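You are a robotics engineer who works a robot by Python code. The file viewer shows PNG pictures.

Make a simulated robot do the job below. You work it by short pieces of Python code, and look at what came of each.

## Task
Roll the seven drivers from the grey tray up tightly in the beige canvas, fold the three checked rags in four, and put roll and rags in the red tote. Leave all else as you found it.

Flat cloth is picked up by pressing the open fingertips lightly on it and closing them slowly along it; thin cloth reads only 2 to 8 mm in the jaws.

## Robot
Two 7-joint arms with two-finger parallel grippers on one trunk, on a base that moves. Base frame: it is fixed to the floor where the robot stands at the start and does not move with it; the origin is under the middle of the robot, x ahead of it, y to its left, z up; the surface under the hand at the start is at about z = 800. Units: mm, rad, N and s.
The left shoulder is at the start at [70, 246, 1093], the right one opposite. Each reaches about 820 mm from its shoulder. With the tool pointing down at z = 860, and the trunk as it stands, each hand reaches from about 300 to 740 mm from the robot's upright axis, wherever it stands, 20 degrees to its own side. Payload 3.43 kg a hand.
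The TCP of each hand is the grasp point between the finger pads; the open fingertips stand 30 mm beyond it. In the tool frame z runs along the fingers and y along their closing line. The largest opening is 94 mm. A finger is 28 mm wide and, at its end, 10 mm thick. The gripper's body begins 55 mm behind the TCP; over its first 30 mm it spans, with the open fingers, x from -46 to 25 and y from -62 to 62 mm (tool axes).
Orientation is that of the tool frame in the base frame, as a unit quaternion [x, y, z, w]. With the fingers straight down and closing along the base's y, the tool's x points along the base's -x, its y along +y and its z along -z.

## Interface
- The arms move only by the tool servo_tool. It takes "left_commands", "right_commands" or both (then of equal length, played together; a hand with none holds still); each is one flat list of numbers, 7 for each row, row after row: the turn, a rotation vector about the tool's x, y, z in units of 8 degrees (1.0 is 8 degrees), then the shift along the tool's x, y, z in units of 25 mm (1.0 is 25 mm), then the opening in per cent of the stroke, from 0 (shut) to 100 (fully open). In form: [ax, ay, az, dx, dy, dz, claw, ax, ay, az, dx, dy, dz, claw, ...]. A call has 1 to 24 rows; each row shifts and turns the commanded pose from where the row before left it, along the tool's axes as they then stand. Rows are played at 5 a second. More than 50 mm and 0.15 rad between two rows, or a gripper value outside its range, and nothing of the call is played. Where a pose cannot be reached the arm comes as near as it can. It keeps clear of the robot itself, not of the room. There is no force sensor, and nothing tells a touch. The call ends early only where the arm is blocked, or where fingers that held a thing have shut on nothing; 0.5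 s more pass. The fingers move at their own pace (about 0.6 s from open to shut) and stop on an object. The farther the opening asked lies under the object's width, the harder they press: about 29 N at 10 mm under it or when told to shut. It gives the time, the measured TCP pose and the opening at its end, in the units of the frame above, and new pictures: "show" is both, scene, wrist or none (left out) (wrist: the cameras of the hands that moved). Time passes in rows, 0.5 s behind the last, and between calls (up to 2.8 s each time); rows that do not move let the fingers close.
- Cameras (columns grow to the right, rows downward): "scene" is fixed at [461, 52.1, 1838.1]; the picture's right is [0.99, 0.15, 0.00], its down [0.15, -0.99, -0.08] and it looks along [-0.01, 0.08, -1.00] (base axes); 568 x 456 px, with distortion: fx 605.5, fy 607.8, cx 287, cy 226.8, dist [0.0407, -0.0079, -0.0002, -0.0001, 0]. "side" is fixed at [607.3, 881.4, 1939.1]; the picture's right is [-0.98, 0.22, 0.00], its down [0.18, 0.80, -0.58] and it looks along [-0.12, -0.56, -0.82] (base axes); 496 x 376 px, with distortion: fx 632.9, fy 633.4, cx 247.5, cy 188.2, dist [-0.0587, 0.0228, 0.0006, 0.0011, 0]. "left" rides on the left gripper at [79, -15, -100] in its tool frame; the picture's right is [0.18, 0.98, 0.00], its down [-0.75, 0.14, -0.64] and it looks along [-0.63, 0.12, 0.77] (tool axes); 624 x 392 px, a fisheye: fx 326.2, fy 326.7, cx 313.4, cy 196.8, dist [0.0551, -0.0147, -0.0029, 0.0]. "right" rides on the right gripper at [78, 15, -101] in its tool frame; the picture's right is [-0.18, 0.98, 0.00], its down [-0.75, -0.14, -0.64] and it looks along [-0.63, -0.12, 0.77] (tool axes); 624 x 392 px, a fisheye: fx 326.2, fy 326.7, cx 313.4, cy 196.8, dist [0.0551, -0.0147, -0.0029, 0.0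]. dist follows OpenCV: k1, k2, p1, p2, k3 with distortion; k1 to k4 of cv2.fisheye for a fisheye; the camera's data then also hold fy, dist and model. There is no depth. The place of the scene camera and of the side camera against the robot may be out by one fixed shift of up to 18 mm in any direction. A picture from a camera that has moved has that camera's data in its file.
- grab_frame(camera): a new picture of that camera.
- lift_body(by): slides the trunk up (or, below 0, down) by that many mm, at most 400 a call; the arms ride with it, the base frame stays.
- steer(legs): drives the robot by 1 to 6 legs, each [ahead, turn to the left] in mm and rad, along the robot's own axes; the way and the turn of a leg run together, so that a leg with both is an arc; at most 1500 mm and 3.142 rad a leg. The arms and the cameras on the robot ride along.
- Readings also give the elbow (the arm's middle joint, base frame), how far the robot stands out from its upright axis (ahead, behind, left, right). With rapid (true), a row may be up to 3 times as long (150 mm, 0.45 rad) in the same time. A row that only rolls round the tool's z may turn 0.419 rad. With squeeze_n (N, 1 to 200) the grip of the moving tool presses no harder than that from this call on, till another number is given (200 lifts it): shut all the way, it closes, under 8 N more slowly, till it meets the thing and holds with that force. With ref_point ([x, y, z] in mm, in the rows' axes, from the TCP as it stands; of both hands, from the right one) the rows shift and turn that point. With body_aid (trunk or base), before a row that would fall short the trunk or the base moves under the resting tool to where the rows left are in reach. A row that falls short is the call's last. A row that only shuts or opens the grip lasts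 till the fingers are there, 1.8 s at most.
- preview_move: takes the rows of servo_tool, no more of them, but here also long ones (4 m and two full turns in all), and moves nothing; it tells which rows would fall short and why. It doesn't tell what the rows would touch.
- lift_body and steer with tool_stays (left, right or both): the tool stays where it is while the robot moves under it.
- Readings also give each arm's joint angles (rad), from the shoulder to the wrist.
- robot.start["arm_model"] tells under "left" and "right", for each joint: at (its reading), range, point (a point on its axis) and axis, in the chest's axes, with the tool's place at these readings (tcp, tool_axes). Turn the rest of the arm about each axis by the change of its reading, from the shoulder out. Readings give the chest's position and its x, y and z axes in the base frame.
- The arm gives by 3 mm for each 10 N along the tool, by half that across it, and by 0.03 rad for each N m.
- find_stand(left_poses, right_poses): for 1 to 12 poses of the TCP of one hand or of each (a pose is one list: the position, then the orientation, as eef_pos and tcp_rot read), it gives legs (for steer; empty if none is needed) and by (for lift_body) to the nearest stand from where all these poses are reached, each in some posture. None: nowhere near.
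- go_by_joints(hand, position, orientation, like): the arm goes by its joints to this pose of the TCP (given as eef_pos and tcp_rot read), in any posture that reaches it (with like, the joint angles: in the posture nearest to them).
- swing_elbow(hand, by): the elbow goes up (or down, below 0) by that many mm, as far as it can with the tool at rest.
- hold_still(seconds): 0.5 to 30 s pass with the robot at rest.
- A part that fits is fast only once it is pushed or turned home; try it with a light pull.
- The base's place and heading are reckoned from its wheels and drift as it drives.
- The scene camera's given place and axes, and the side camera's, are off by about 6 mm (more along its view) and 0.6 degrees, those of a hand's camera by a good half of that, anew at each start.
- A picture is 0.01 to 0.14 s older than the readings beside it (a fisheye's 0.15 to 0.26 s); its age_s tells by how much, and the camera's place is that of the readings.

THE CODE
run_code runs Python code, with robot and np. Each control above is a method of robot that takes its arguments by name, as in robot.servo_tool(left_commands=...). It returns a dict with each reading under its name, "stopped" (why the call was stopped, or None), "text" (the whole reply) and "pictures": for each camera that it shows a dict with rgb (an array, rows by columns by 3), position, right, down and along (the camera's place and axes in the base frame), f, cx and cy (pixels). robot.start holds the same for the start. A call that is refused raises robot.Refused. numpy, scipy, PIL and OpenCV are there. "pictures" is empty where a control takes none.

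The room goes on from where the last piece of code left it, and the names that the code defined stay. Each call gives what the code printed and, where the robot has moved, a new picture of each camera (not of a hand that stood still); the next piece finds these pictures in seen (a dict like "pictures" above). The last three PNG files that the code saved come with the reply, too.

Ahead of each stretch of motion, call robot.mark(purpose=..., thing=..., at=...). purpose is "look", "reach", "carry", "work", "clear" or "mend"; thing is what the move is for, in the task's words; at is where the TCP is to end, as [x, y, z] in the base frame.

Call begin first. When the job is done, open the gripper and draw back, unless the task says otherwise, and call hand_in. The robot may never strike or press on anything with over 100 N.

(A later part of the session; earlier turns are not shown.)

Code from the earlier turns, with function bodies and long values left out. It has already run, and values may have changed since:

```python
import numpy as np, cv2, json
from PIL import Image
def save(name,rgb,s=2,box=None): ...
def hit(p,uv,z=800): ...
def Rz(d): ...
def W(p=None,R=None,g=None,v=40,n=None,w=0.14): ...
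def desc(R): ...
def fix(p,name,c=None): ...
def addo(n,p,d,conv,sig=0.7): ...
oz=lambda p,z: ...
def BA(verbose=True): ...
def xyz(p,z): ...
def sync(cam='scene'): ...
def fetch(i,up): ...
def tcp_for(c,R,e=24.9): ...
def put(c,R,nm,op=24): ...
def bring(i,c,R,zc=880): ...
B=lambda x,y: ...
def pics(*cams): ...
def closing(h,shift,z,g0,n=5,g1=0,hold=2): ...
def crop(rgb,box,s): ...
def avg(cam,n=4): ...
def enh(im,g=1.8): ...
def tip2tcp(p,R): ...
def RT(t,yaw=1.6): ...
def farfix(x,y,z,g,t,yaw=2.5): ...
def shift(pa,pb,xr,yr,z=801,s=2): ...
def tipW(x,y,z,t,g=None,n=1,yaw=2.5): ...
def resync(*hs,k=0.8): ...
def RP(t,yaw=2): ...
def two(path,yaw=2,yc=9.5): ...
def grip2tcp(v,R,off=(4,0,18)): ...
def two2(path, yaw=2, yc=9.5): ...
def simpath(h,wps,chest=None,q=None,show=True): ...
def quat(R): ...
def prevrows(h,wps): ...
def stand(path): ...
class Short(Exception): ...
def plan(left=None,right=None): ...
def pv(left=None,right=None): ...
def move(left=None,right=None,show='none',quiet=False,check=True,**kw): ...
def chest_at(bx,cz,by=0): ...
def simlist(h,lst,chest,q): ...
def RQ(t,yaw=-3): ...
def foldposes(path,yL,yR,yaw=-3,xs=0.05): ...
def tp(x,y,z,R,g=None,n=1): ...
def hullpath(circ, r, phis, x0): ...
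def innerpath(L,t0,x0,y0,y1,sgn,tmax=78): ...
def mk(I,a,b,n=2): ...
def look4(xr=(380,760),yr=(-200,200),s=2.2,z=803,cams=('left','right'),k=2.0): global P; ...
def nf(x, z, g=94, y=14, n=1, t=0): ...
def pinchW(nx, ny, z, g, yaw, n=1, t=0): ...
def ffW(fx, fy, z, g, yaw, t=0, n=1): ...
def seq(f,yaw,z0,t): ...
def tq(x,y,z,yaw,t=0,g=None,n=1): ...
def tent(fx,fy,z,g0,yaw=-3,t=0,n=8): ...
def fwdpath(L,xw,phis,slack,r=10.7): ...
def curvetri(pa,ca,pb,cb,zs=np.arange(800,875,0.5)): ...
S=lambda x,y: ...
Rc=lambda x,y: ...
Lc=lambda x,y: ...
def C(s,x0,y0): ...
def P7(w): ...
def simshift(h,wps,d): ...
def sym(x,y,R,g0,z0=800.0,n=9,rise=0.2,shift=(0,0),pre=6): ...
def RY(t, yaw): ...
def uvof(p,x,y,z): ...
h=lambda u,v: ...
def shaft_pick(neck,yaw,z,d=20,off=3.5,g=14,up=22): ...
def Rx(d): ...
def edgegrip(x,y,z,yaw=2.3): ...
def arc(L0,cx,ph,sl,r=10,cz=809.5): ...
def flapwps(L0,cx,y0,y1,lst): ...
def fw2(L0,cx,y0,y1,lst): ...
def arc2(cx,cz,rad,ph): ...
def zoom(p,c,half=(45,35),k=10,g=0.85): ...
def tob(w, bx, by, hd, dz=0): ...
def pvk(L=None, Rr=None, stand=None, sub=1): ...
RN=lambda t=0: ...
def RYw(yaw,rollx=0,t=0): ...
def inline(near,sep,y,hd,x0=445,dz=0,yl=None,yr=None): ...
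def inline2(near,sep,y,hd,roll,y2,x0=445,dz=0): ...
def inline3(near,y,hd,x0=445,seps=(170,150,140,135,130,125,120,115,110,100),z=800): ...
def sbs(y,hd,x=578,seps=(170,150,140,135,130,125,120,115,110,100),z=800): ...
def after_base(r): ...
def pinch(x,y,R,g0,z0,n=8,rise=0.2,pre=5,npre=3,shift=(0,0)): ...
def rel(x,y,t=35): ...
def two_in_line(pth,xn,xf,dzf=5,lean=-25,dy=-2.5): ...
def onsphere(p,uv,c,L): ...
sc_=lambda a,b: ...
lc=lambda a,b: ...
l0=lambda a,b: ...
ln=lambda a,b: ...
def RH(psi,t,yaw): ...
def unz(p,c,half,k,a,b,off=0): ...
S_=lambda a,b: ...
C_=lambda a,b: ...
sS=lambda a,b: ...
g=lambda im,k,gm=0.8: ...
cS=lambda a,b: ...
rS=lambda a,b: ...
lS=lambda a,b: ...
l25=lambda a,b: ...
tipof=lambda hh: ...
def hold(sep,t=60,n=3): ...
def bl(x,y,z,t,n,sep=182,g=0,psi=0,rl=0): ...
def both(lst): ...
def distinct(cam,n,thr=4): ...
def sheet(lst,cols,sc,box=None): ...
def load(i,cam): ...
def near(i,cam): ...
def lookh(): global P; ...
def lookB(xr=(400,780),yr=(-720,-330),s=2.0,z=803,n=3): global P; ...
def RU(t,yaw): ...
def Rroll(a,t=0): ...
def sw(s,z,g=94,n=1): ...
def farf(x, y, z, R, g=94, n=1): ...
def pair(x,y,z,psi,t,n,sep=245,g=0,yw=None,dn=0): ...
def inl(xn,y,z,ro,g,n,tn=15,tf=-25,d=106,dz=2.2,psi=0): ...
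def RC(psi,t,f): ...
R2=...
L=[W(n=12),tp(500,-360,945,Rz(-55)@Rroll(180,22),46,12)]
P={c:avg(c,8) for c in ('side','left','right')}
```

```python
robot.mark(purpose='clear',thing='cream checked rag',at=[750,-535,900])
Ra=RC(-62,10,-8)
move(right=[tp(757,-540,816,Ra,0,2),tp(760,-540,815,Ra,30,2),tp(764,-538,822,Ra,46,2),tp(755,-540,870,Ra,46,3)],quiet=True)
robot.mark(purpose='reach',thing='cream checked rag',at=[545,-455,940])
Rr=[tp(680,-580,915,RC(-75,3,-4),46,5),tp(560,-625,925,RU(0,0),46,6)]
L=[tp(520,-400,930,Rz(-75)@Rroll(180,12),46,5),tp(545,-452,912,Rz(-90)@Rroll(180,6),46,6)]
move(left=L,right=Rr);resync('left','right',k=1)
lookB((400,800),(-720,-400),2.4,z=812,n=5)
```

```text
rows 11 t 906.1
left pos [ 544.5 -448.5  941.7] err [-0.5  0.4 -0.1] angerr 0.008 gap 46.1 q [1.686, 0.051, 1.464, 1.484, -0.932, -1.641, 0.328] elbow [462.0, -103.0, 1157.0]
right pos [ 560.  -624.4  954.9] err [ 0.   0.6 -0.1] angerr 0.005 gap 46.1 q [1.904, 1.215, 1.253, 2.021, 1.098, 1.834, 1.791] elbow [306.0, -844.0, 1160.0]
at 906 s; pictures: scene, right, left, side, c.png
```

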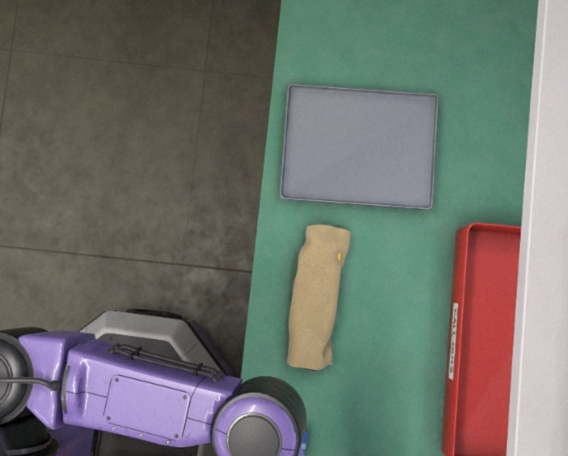

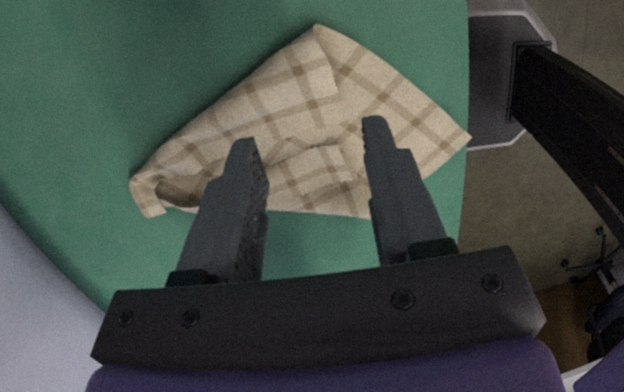

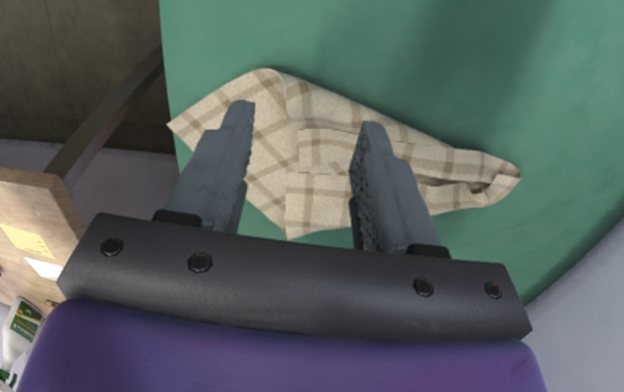

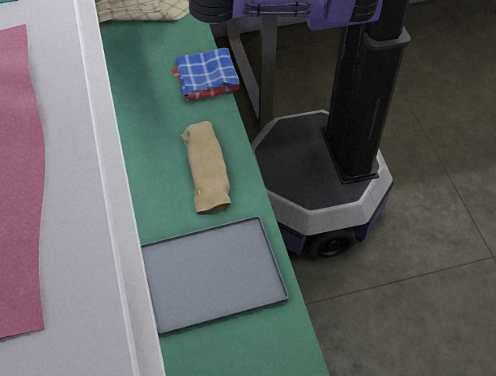

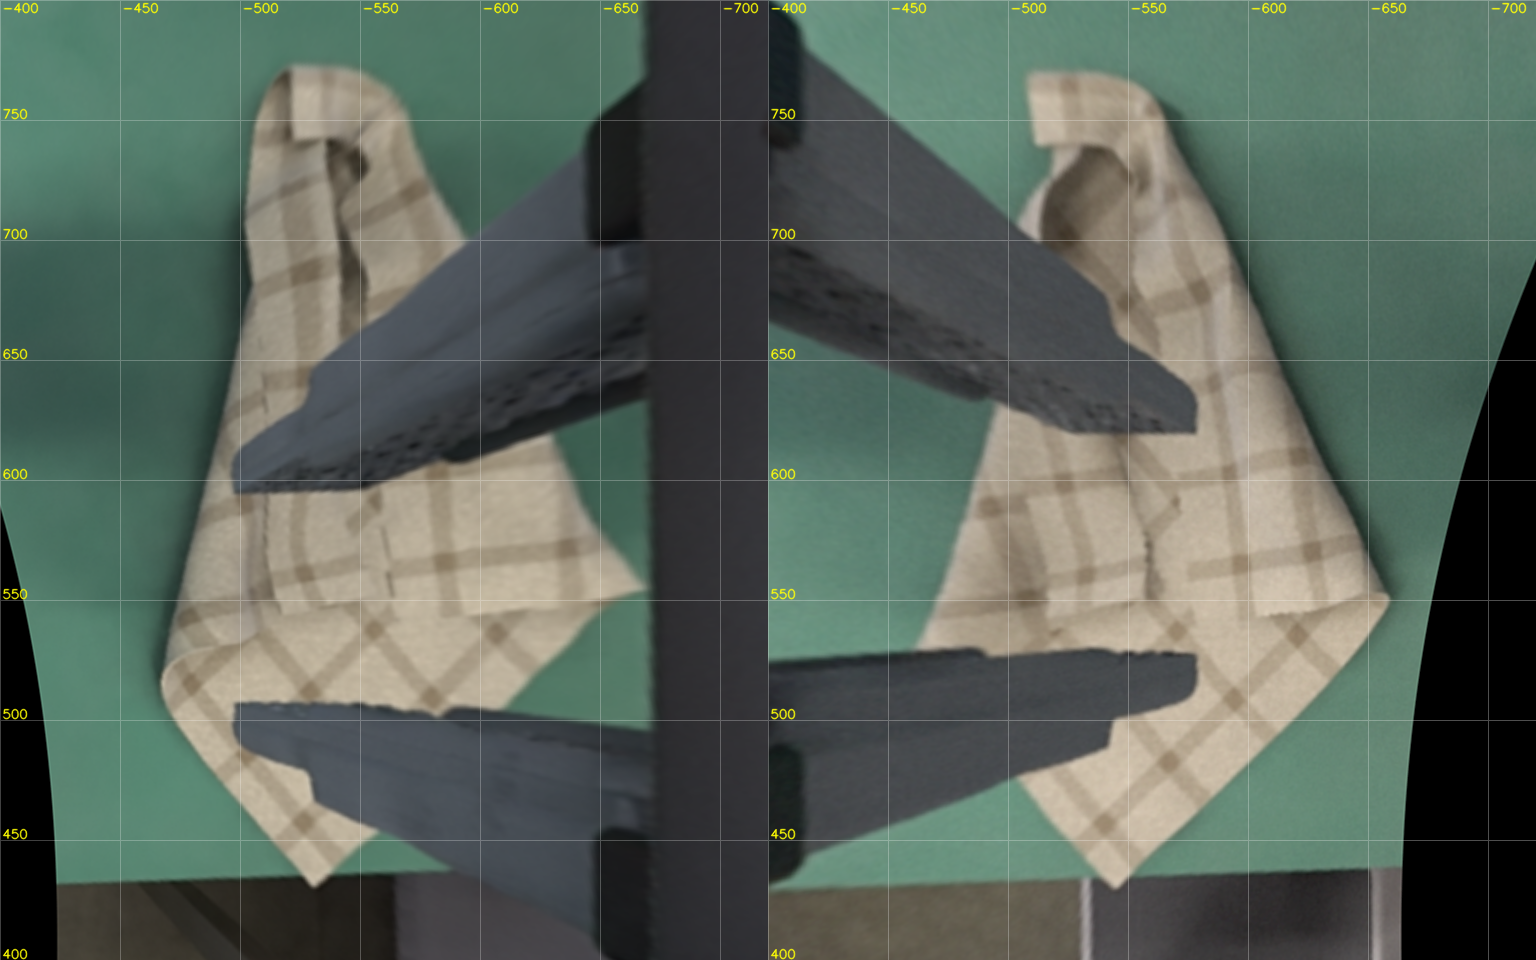

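```python
robot.mark(purpose='work',thing='cream checked rag',at=[619,-393,830])
Rr=[tp(575,-690,925,RU(0,8),70,6),tp(600,-690,900,RU(0,22),94,8)]
L=[tp(556,-510,860,RT(0,3),16,5),tp(560,-528,820,RT(0,5),4,3),tp(560,-530,806,RT(0,5),4,2),tp(560,-530,799.8,RT(0,5),4,2),W(n=1),
   tp(574,-490,799.8,RT(0,-8),4,5),tp(594,-445,799.6,RT(0,-26),4,6),tp(617,-398,799.6,RT(0,-46),4,7)]
print(pv(L,Rr));q=simpath('left',[w for w in L if w['p'] is not None])
move(left=L,right=Rr)
lookB((400,820),(-740,-330),1.9,z=803,n=3)
```

```text
every row is in reach
left [ 556. -510.  890.] err 0.0 0.000 [ 1.6  -0.28  1.38  1.06 -0.94 -1.7   0.31] elbow [ 445. -197. 1129.] wrist [ 556. -510. 1080.]
left [ 560. -528.  850.] err 0.0 0.000 [ 1.5  -0.38  1.35  0.89 -1.01 -1.65  0.27] elbow [ 431. -224. 1101.] wrist [ 560. -528. 1040.]
left [ 560. -530.  836.] err 0.0 0.000 [ 1.46 -0.4   1.35  0.85 -1.04 -1.64  0.26] elbow [ 428. -228. 1091.] wrist [ 560. -530. 1026.]
left [ 560. -530.  830.] err 0.2 0.000 [ 1.43 -0.4   1.37  0.84 -1.08 -1.65  0.26] elbow [ 427. -229. 1084.] wrist [ 560. -530. 1020.]
left [ 574. -490.  830.] err 0.0 0.000 [ 1.51 -0.26  1.3   1.01 -1.02 -1.57  0.01] elbow [ 446. -191. 1101.] wrist [ 574. -490. 1020.]
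left [ 594. -445.  830.] err 0.1 0.000 [ 1.5  -0.11  1.33  1.13 -1.06 -1.58 -0.33] elbow [ 457. -149. 1100.] wrist [ 594. -445. 1020.]
left [ 617. -398.  830.] err 0.1 0.000 [ 1.48  0.03  1.37  1.2  -1.11 -1.61 -0.73] elbow [ 462. -110. 1094.] wrist [ 617. -398. 1020.]
rows 31 t 913.4
left pos [ 616.5 -399.8  831.6] err [-0.5 -1.8  2. ] angerr 0.002 gap 4.0 q [1.41, 0.033, 1.473, 1.194, -1.166, -1.696, -0.693] elbow [459.0, -108.0, 1076.0]
right pos [ 599.5 -690.2  930.1] err [-0.5 -0.2  0.1] angerr 0.007 gap 94.1 q [1.895, 1.227, 1.176, 1.813, 1.115, 1.751, 1.218] elbow [303.0, -846.0, 1155.0]
at 913 s; pictures: scene, right, left, side, c.png
```

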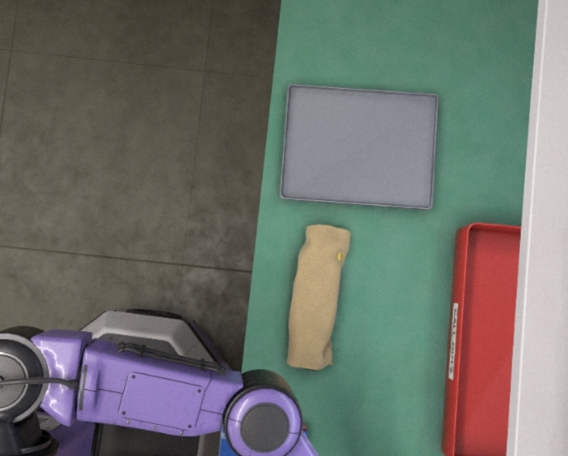

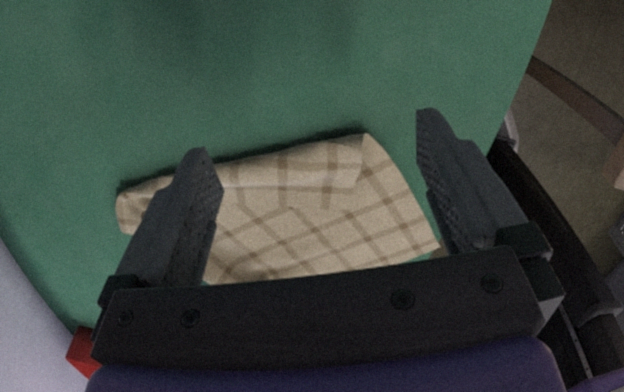

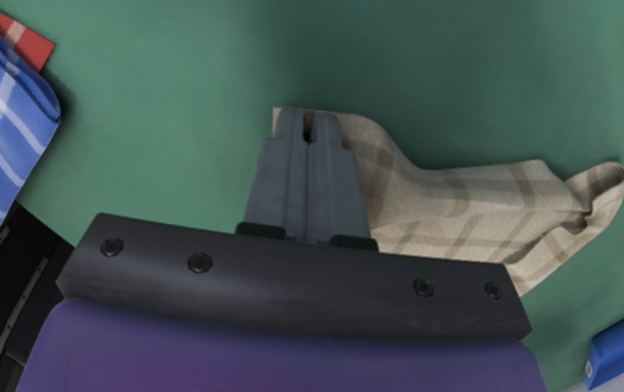

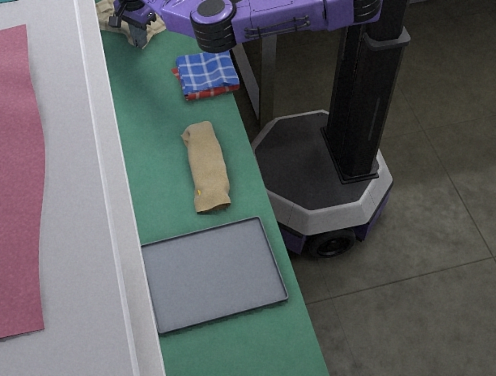

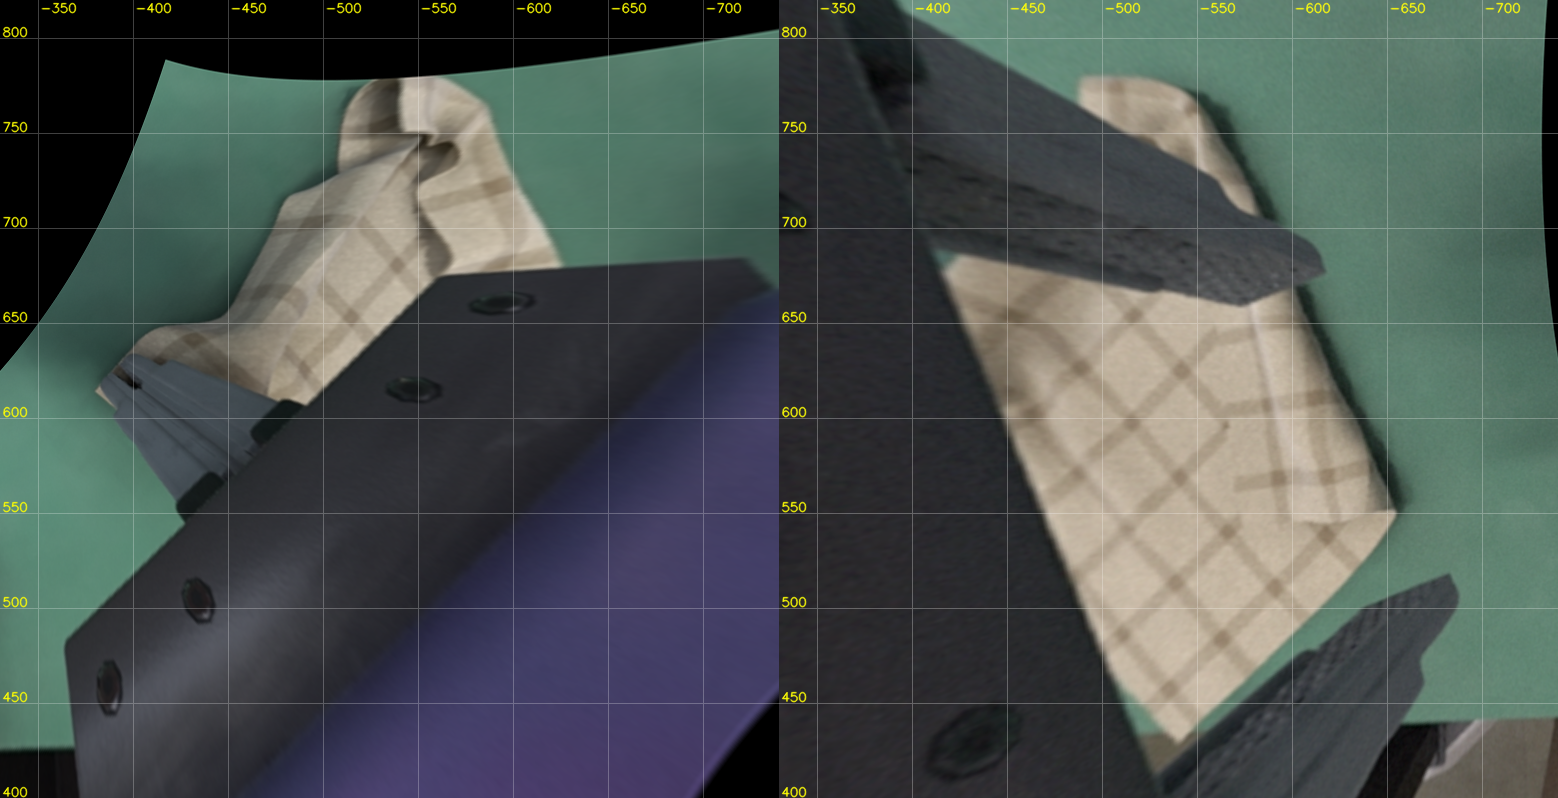

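```python
robot.mark(purpose='work',thing='cream checked rag',at=[630,-590,832])
Rr=[tp(610,-600,870,RU(0,13),94,5),tp(614,-545,830,RU(0,8),94,4),tp(614,-537,808,RU(0,8),94,2),tp(614,-537,801.4,RU(0,8),94,2),tp(620,-562,801.4,RU(0,12),94,5),tp(630,-595,801.6,RU(0,20),94,5)]
move(right=Rr)
P['right']=avg('right',3);save('c.png',g(P['right']['rgb'],1,0.85),2.2,(0,0,624,280))
```

```text
rows 23 t 918.5
right pos [ 630.1 -594.7  831.4] err [ 0.1  0.3 -0.2] angerr 0.006 gap 94.1 q [1.618, 0.916, 1.22, 1.674, 1.14, 1.487, 1.557] elbow [381.0, -794.0, 1125.0]
at 918 s; pictures: scene, right, side, c.png
```

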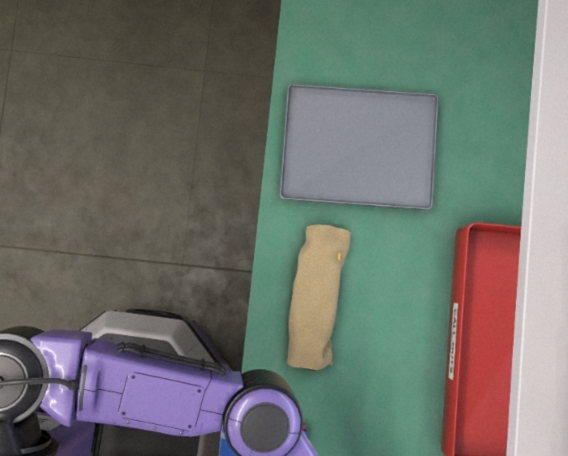

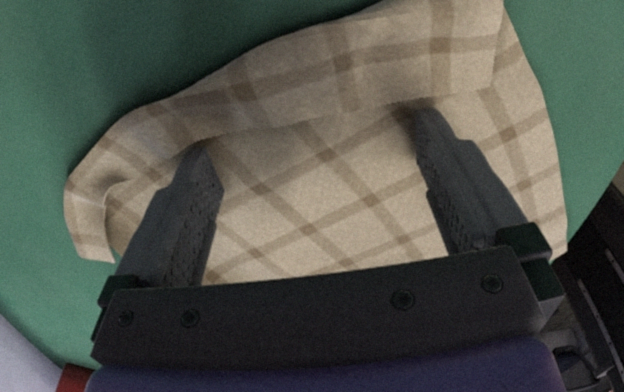

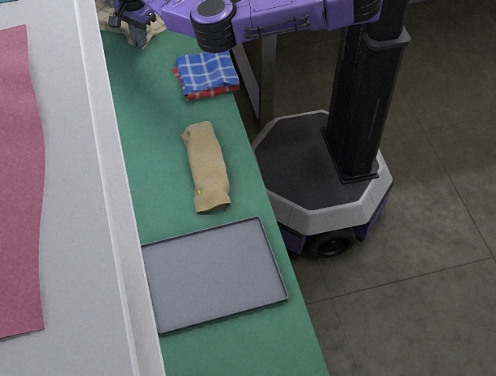

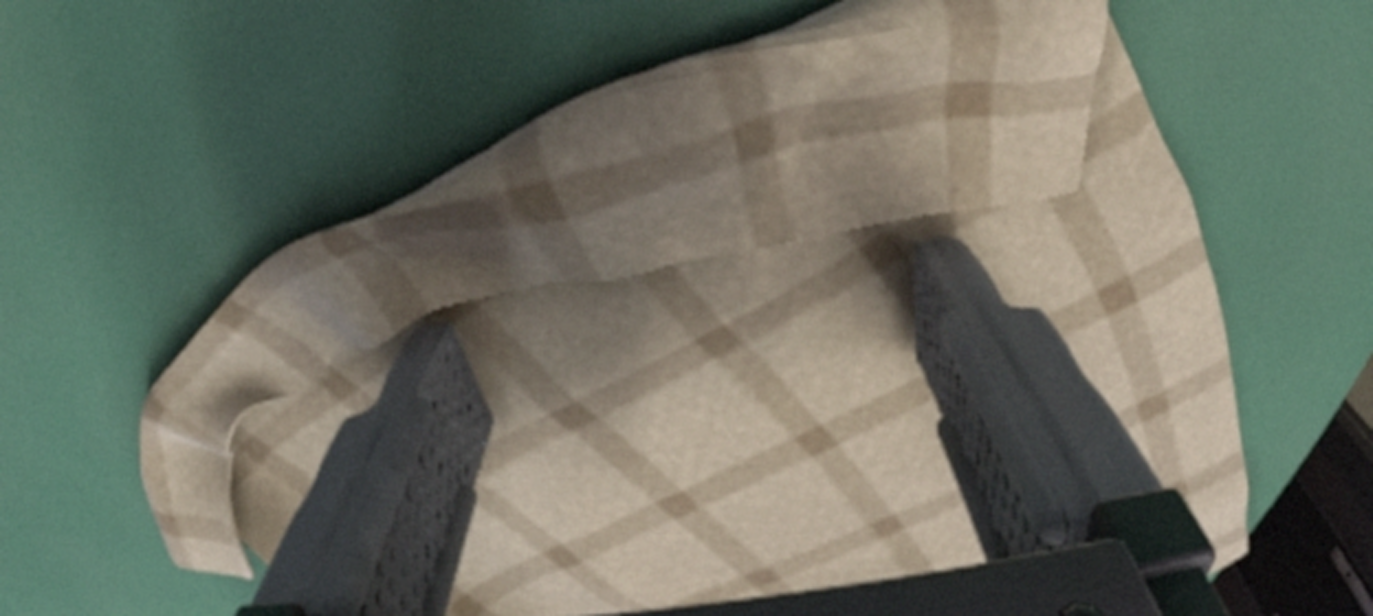

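```python
robot.mark(purpose='work',thing='cream checked rag',at=[660,-672,833])
Rr=[tp(641,-625,801.8,RU(0,28),94,4),tp(652,-652,802.2,RU(0,36),94,4),tp(661,-674,803,RU(0,41),94,4)]
move(right=Rr)
lookB((400,840),(-760,-330),1.8,z=803,n=3)
```

```text
rows 12 t 921.3
right pos [ 660.7 -673.7  832.3] err [-0.3  0.3 -0.7] angerr 0.002 gap 94.1 q [1.648, 0.962, 1.169, 1.484, 1.225, 1.47, 0.942] elbow [370.0, -804.0, 1129.0]
at 921 s; pictures: scene, right, side, c.png
```

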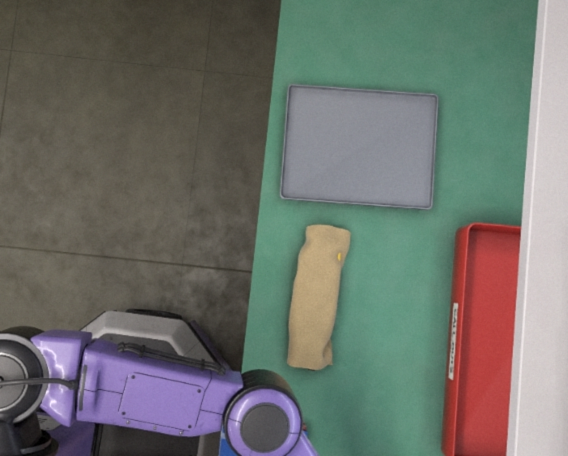

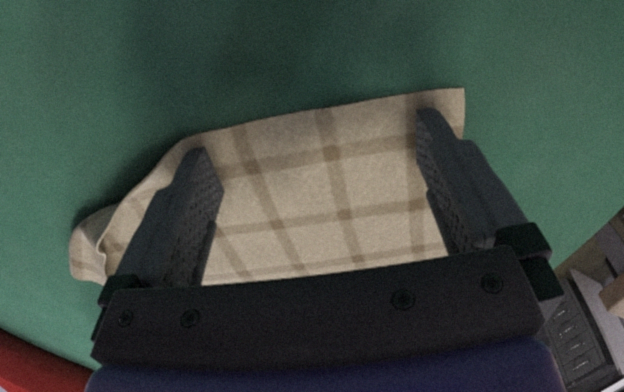

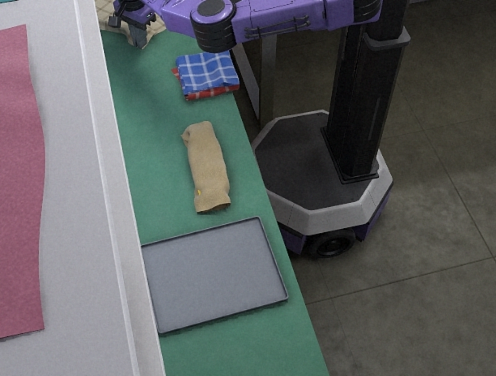

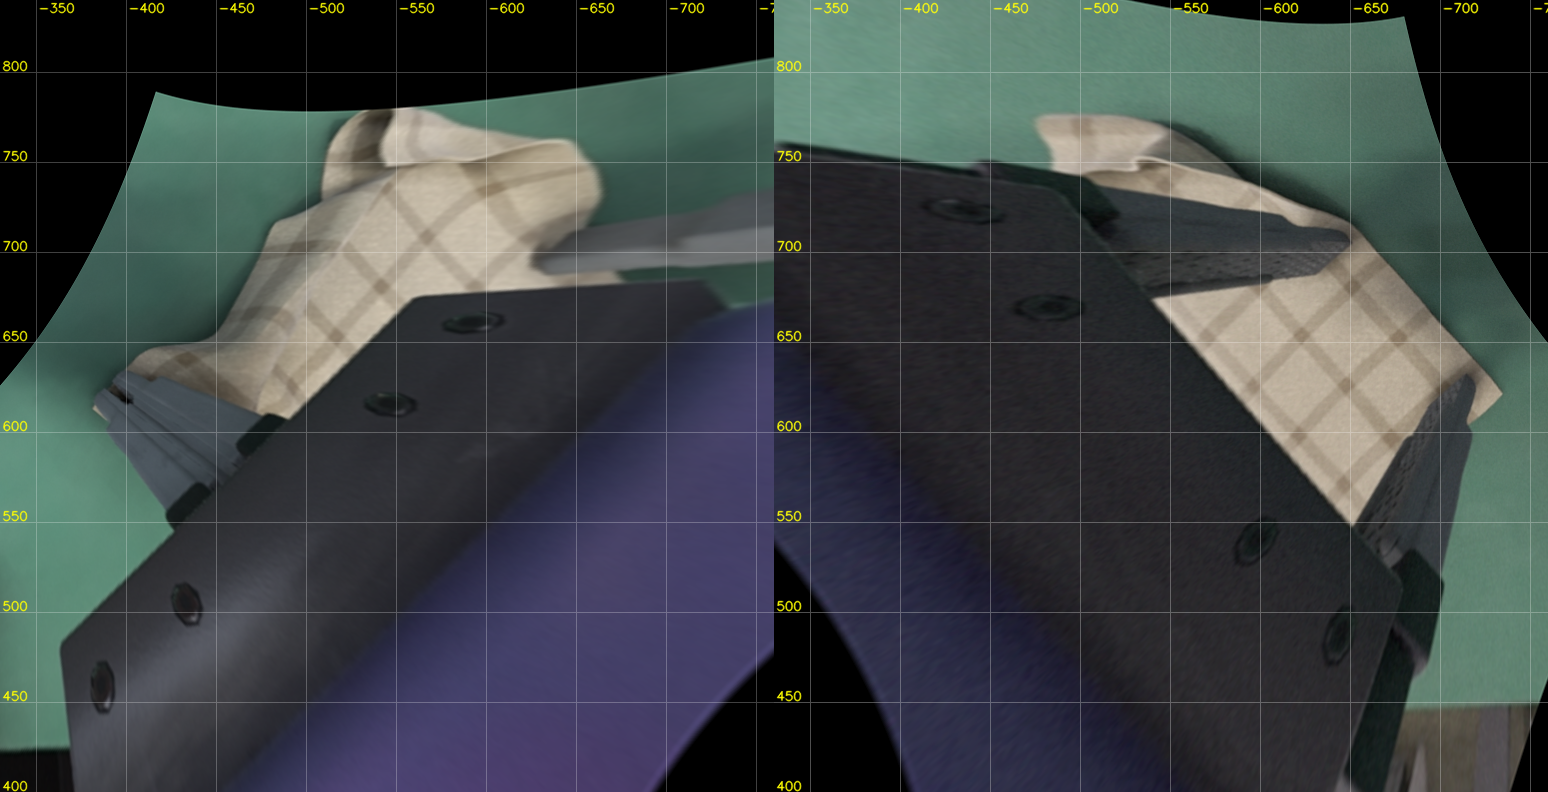

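```python
robot.mark(purpose='work',thing='cream checked rag',at=[762,-562,838])
Rr=[farf(700,-612,808,RU(-3,34),94,3),farf(710,-572,805,RU(-5,18),94,4),farf(728,-555,802.5,RU(-5,8),94,3),farf(775,-553,802.3,RU(-5,4),94,6),farf(816,-558,802.5,RU(-4,2),94,6)]
move(right=Rr)
lookB((600,860),(-700,-400),2.6,z=803,n=3)
```

```text
rows 22 t 926.1
right pos [ 761.2 -560.5  836. ] err [-0.1 -0.6 -0.4] angerr 0.006 gap 94.1 q [1.52, 0.344, 1.258, 0.721, 1.319, 1.66, 1.396] elbow [461.0, -652.0, 1103.0]
at 926 s; pictures: scene, right, side, c.png
```

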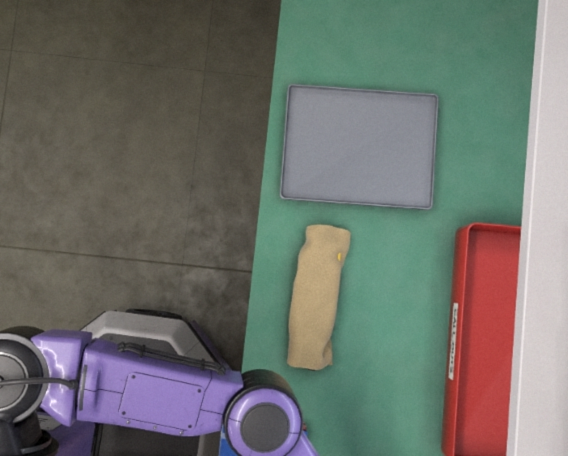

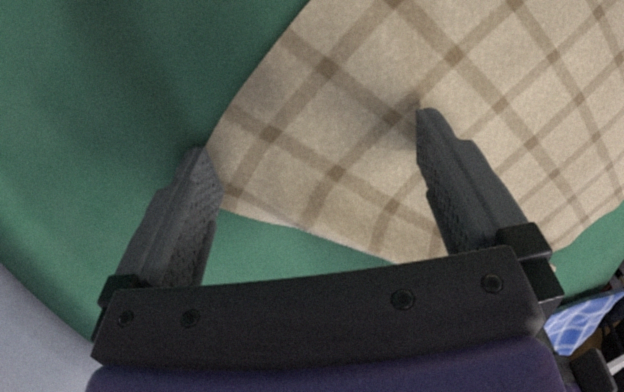

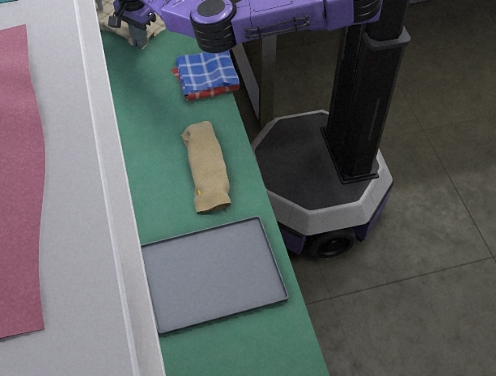

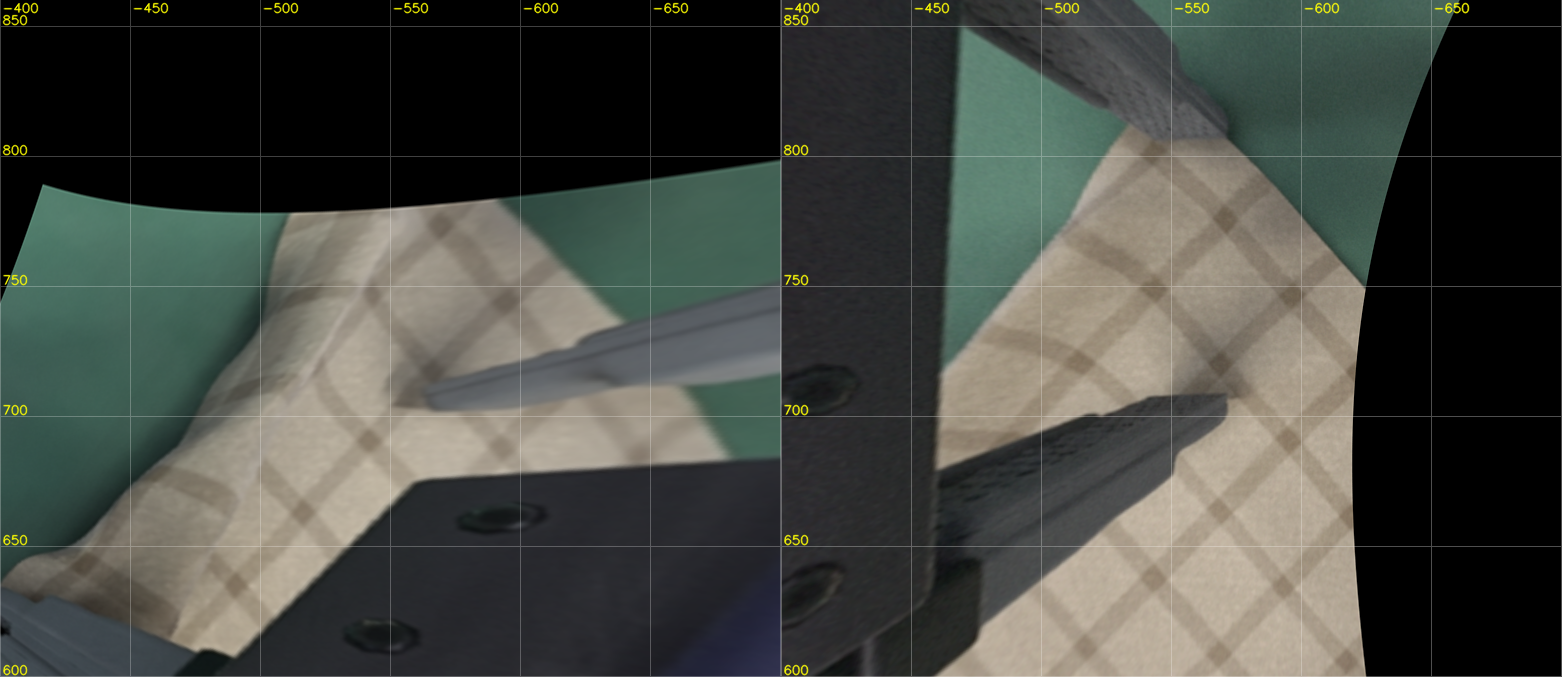

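```python
robot.mark(purpose='work',thing='cream checked rag',at=[636,-370,830])
move(left=[tp(636,-369,799.6,RT(0,-48),4,5)],quiet=True)
robot.mark(purpose='reach',thing='cream checked rag',at=[538,-452,885])
L=[tp(636,-369,812,RT(0,-48),10,2),tp(620,-380,850,RT(0,-35),30,3),tp(575,-420,865,RT(0,5),50,6),tp(538,-452,858,RT(0,42),54,6)]
Rr=[tp(757,-562,822,RU(-3,3),90,2),tp(745,-585,855,RU(0,15),70,4),tp(718,-632,858,RU(0,42),54,8)]
move(left=L,right=Rr);resync('left','right',k=1)
lookB((400,850),(-760,-330),1.8,z=803,n=4)
```

```text
rows 17 t 931.8
left pos [ 538.2 -453.4  887.9] err [ 0.2 -1.4 -0.1] angerr 0.004 gap 52.8 q [1.728, -0.079, 1.272, 1.398, -0.902, -1.548, 1.028] elbow [458.0, -139.0, 1163.0]
right pos [ 718.5 -631.9  887.4] err [ 0.5  0.1 -0.6] angerr 0.003 gap 53.8 q [1.709, 0.735, 1.199, 1.236, 1.286, 1.604, 0.833] elbow [414.0, -755.0, 1148.0]
at 932 s; pictures: scene, right, left, side, c.png
```

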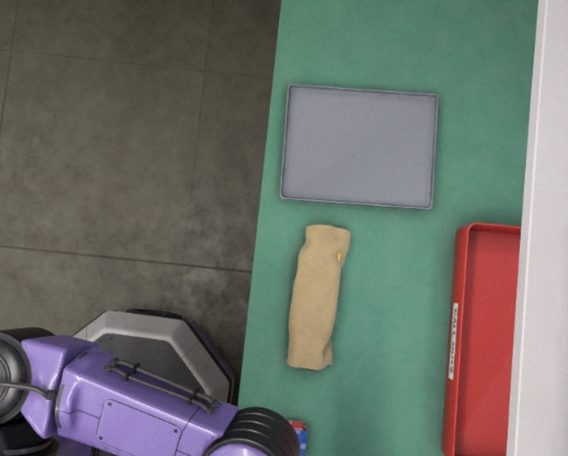

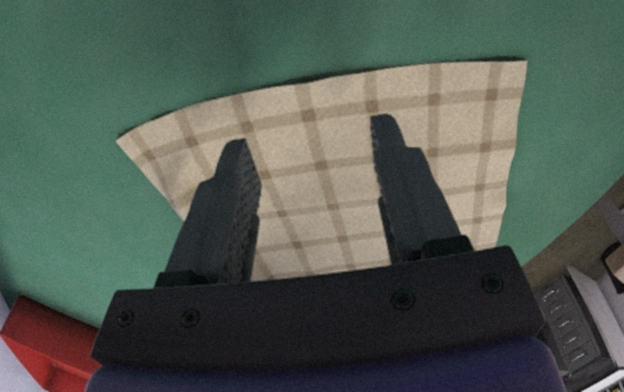

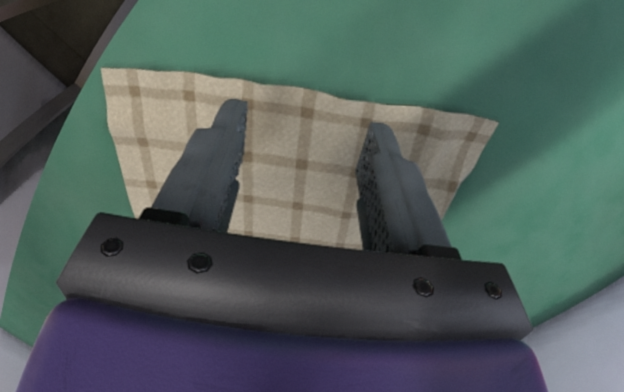

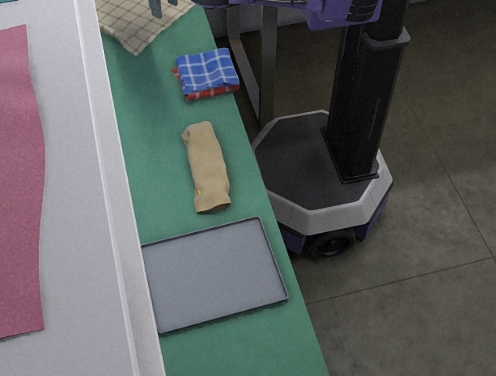

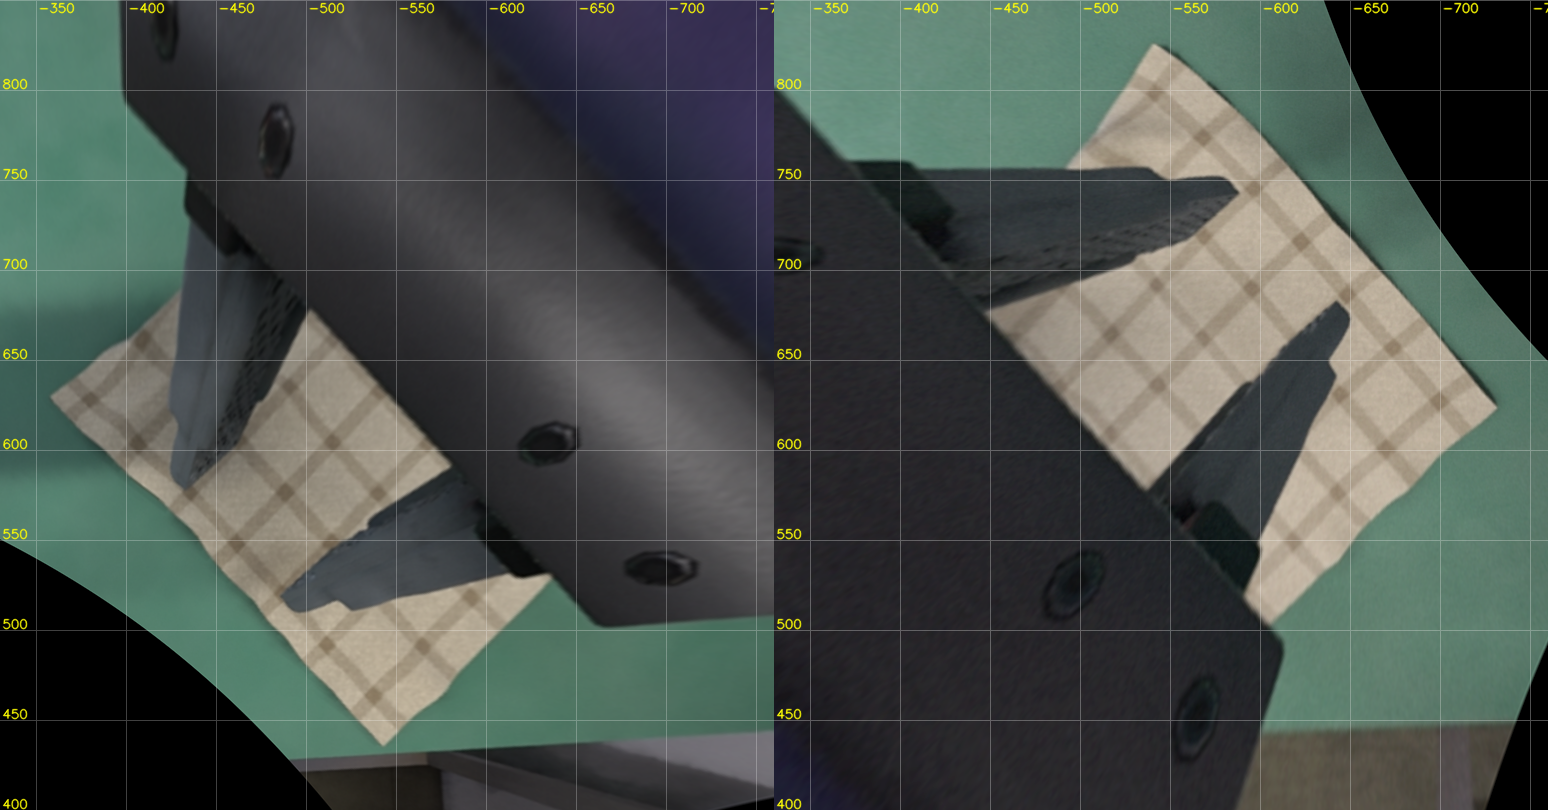

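```python
RCl=RT(0,43.3);RCr=RU(0,43.3)
robot.mark(purpose='reach',thing='cream checked rag',at=[547,-460,830])
L=[tp(545,-458,822,RCl,50,3)]+pinch(547,-460.5,RCl,50,799.3,n=9,rise=0.2,pre=6,npre=2)
Rr=[tp(723,-631,822,RCr,50,3)]+pinch(724,-630.5,RCr,50,799.0,n=9,rise=0.2,pre=6,npre=2)
try: move(left=L,right=Rr)
except Short as e: print(e)
print(tipof('left'),tipof('right'))
P['right']=avg('right',3);P['left']=avg('left',3)
Image.fromarray(np.vstack([g(P['right']['rgb'][50:230,60:580],1,0.8),g(P['left']['rgb'][50:230,40:560],1,0.8)])).resize((1456,1008),Image.BICUBIC).save('c.png')
```

```text
rows 18 t 936.5
left pos [ 546.4 -460.3  831.5] err [-0.6  0.2  0.8] angerr 0.006 gap 2.4 q [1.595, -0.129, 1.232, 1.29, -1.019, -1.482, 0.991] elbow [457.0, -153.0, 1123.0]
right pos [ 723.5 -630.6  831.3] err [-0.5 -0.1  0.9] angerr 0.006 gap 2.4 q [1.574, 0.693, 1.232, 1.157, 1.272, 1.499, 0.836] elbow [422.0, -745.0, 1117.0]
[ 546.45501499 -460.32393782  801.50005999] [ 723.68908509 -630.61620729  801.30060027]
at 937 s; pictures: scene, right, left, side, c.png
```

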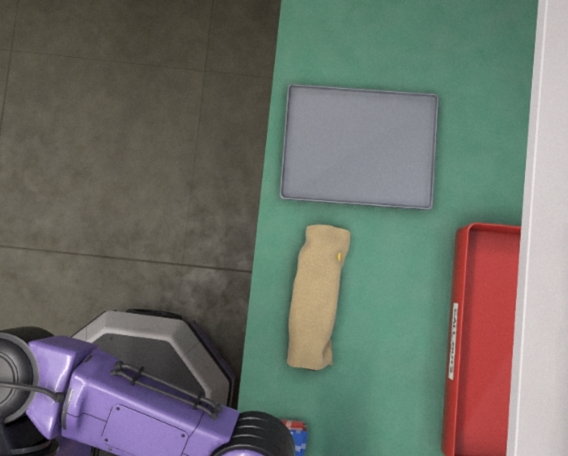

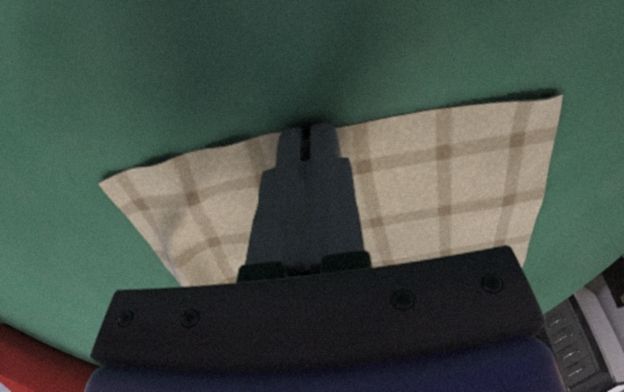

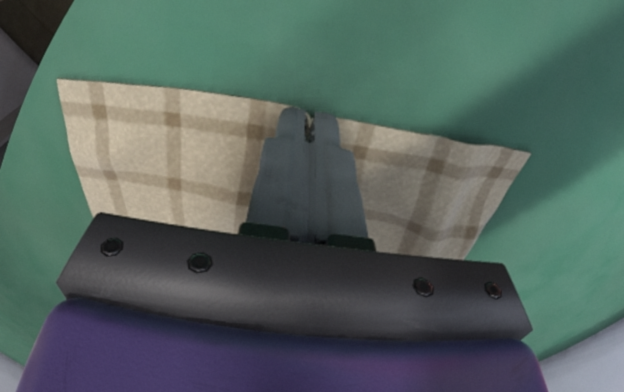

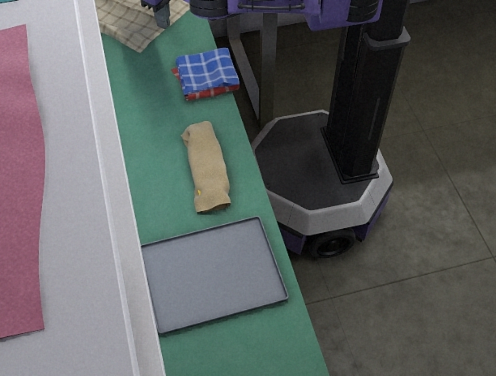

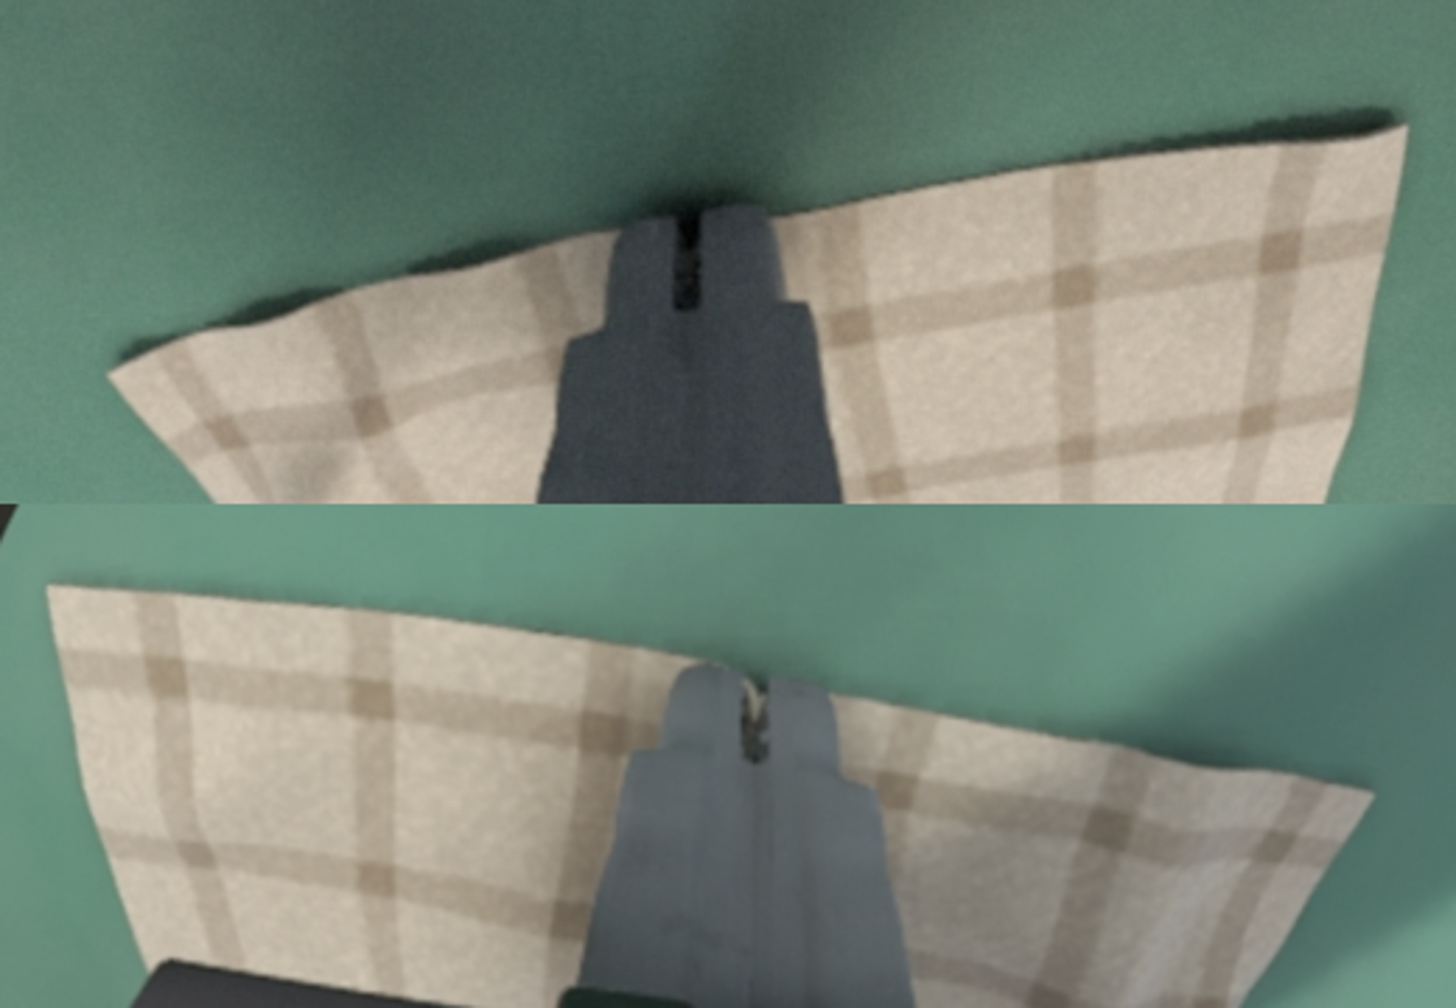

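```python
S=245.5
robot.mark(purpose='work',thing='cream checked rag',at=[684,-355,970])
lift=[pair(635,-545.5,830,46.1,0,3,S,yw=44),pair(636,-542,885,43,0,4,S,yw=42),pair(640,-530,938,33,0,4,S),pair(655,-505,952,16,0,4,S),pair(675,-485,950,3,0,4,S),pair(688,-478,942,0,0,3,S)]
L,Rr=both(lift)
print(np.round(L[0]['p']),np.round(Rr[0]['p']))
move(left=L,right=Rr)
P={c:avg(c,3) for c in ('side','left','right')}
save('a.png',P['side']['rgb'],8,(80,0,220,70))
```

```text
[ 547. -460.  860.] [ 723. -631.  860.]
rows 22 t 941.4
left pos [ 687.8 -355.3  971. ] err [-0.2 -0.1 -1. ] angerr 0.004 gap 2.4 q [1.667, 0.038, 1.522, 0.976, -0.836, -1.936, -0.019] elbow [462.0, -107.0, 1153.0]
right pos [ 688.1 -601.6  971.6] err [ 0.1 -0.9 -0.4] angerr 0.004 gap 2.4 q [1.855, 0.801, 1.262, 1.438, 1.213, 1.806, 1.614] elbow [397.0, -770.0, 1180.0]
at 943 s; pictures: scene, right, left, side, a.png
```

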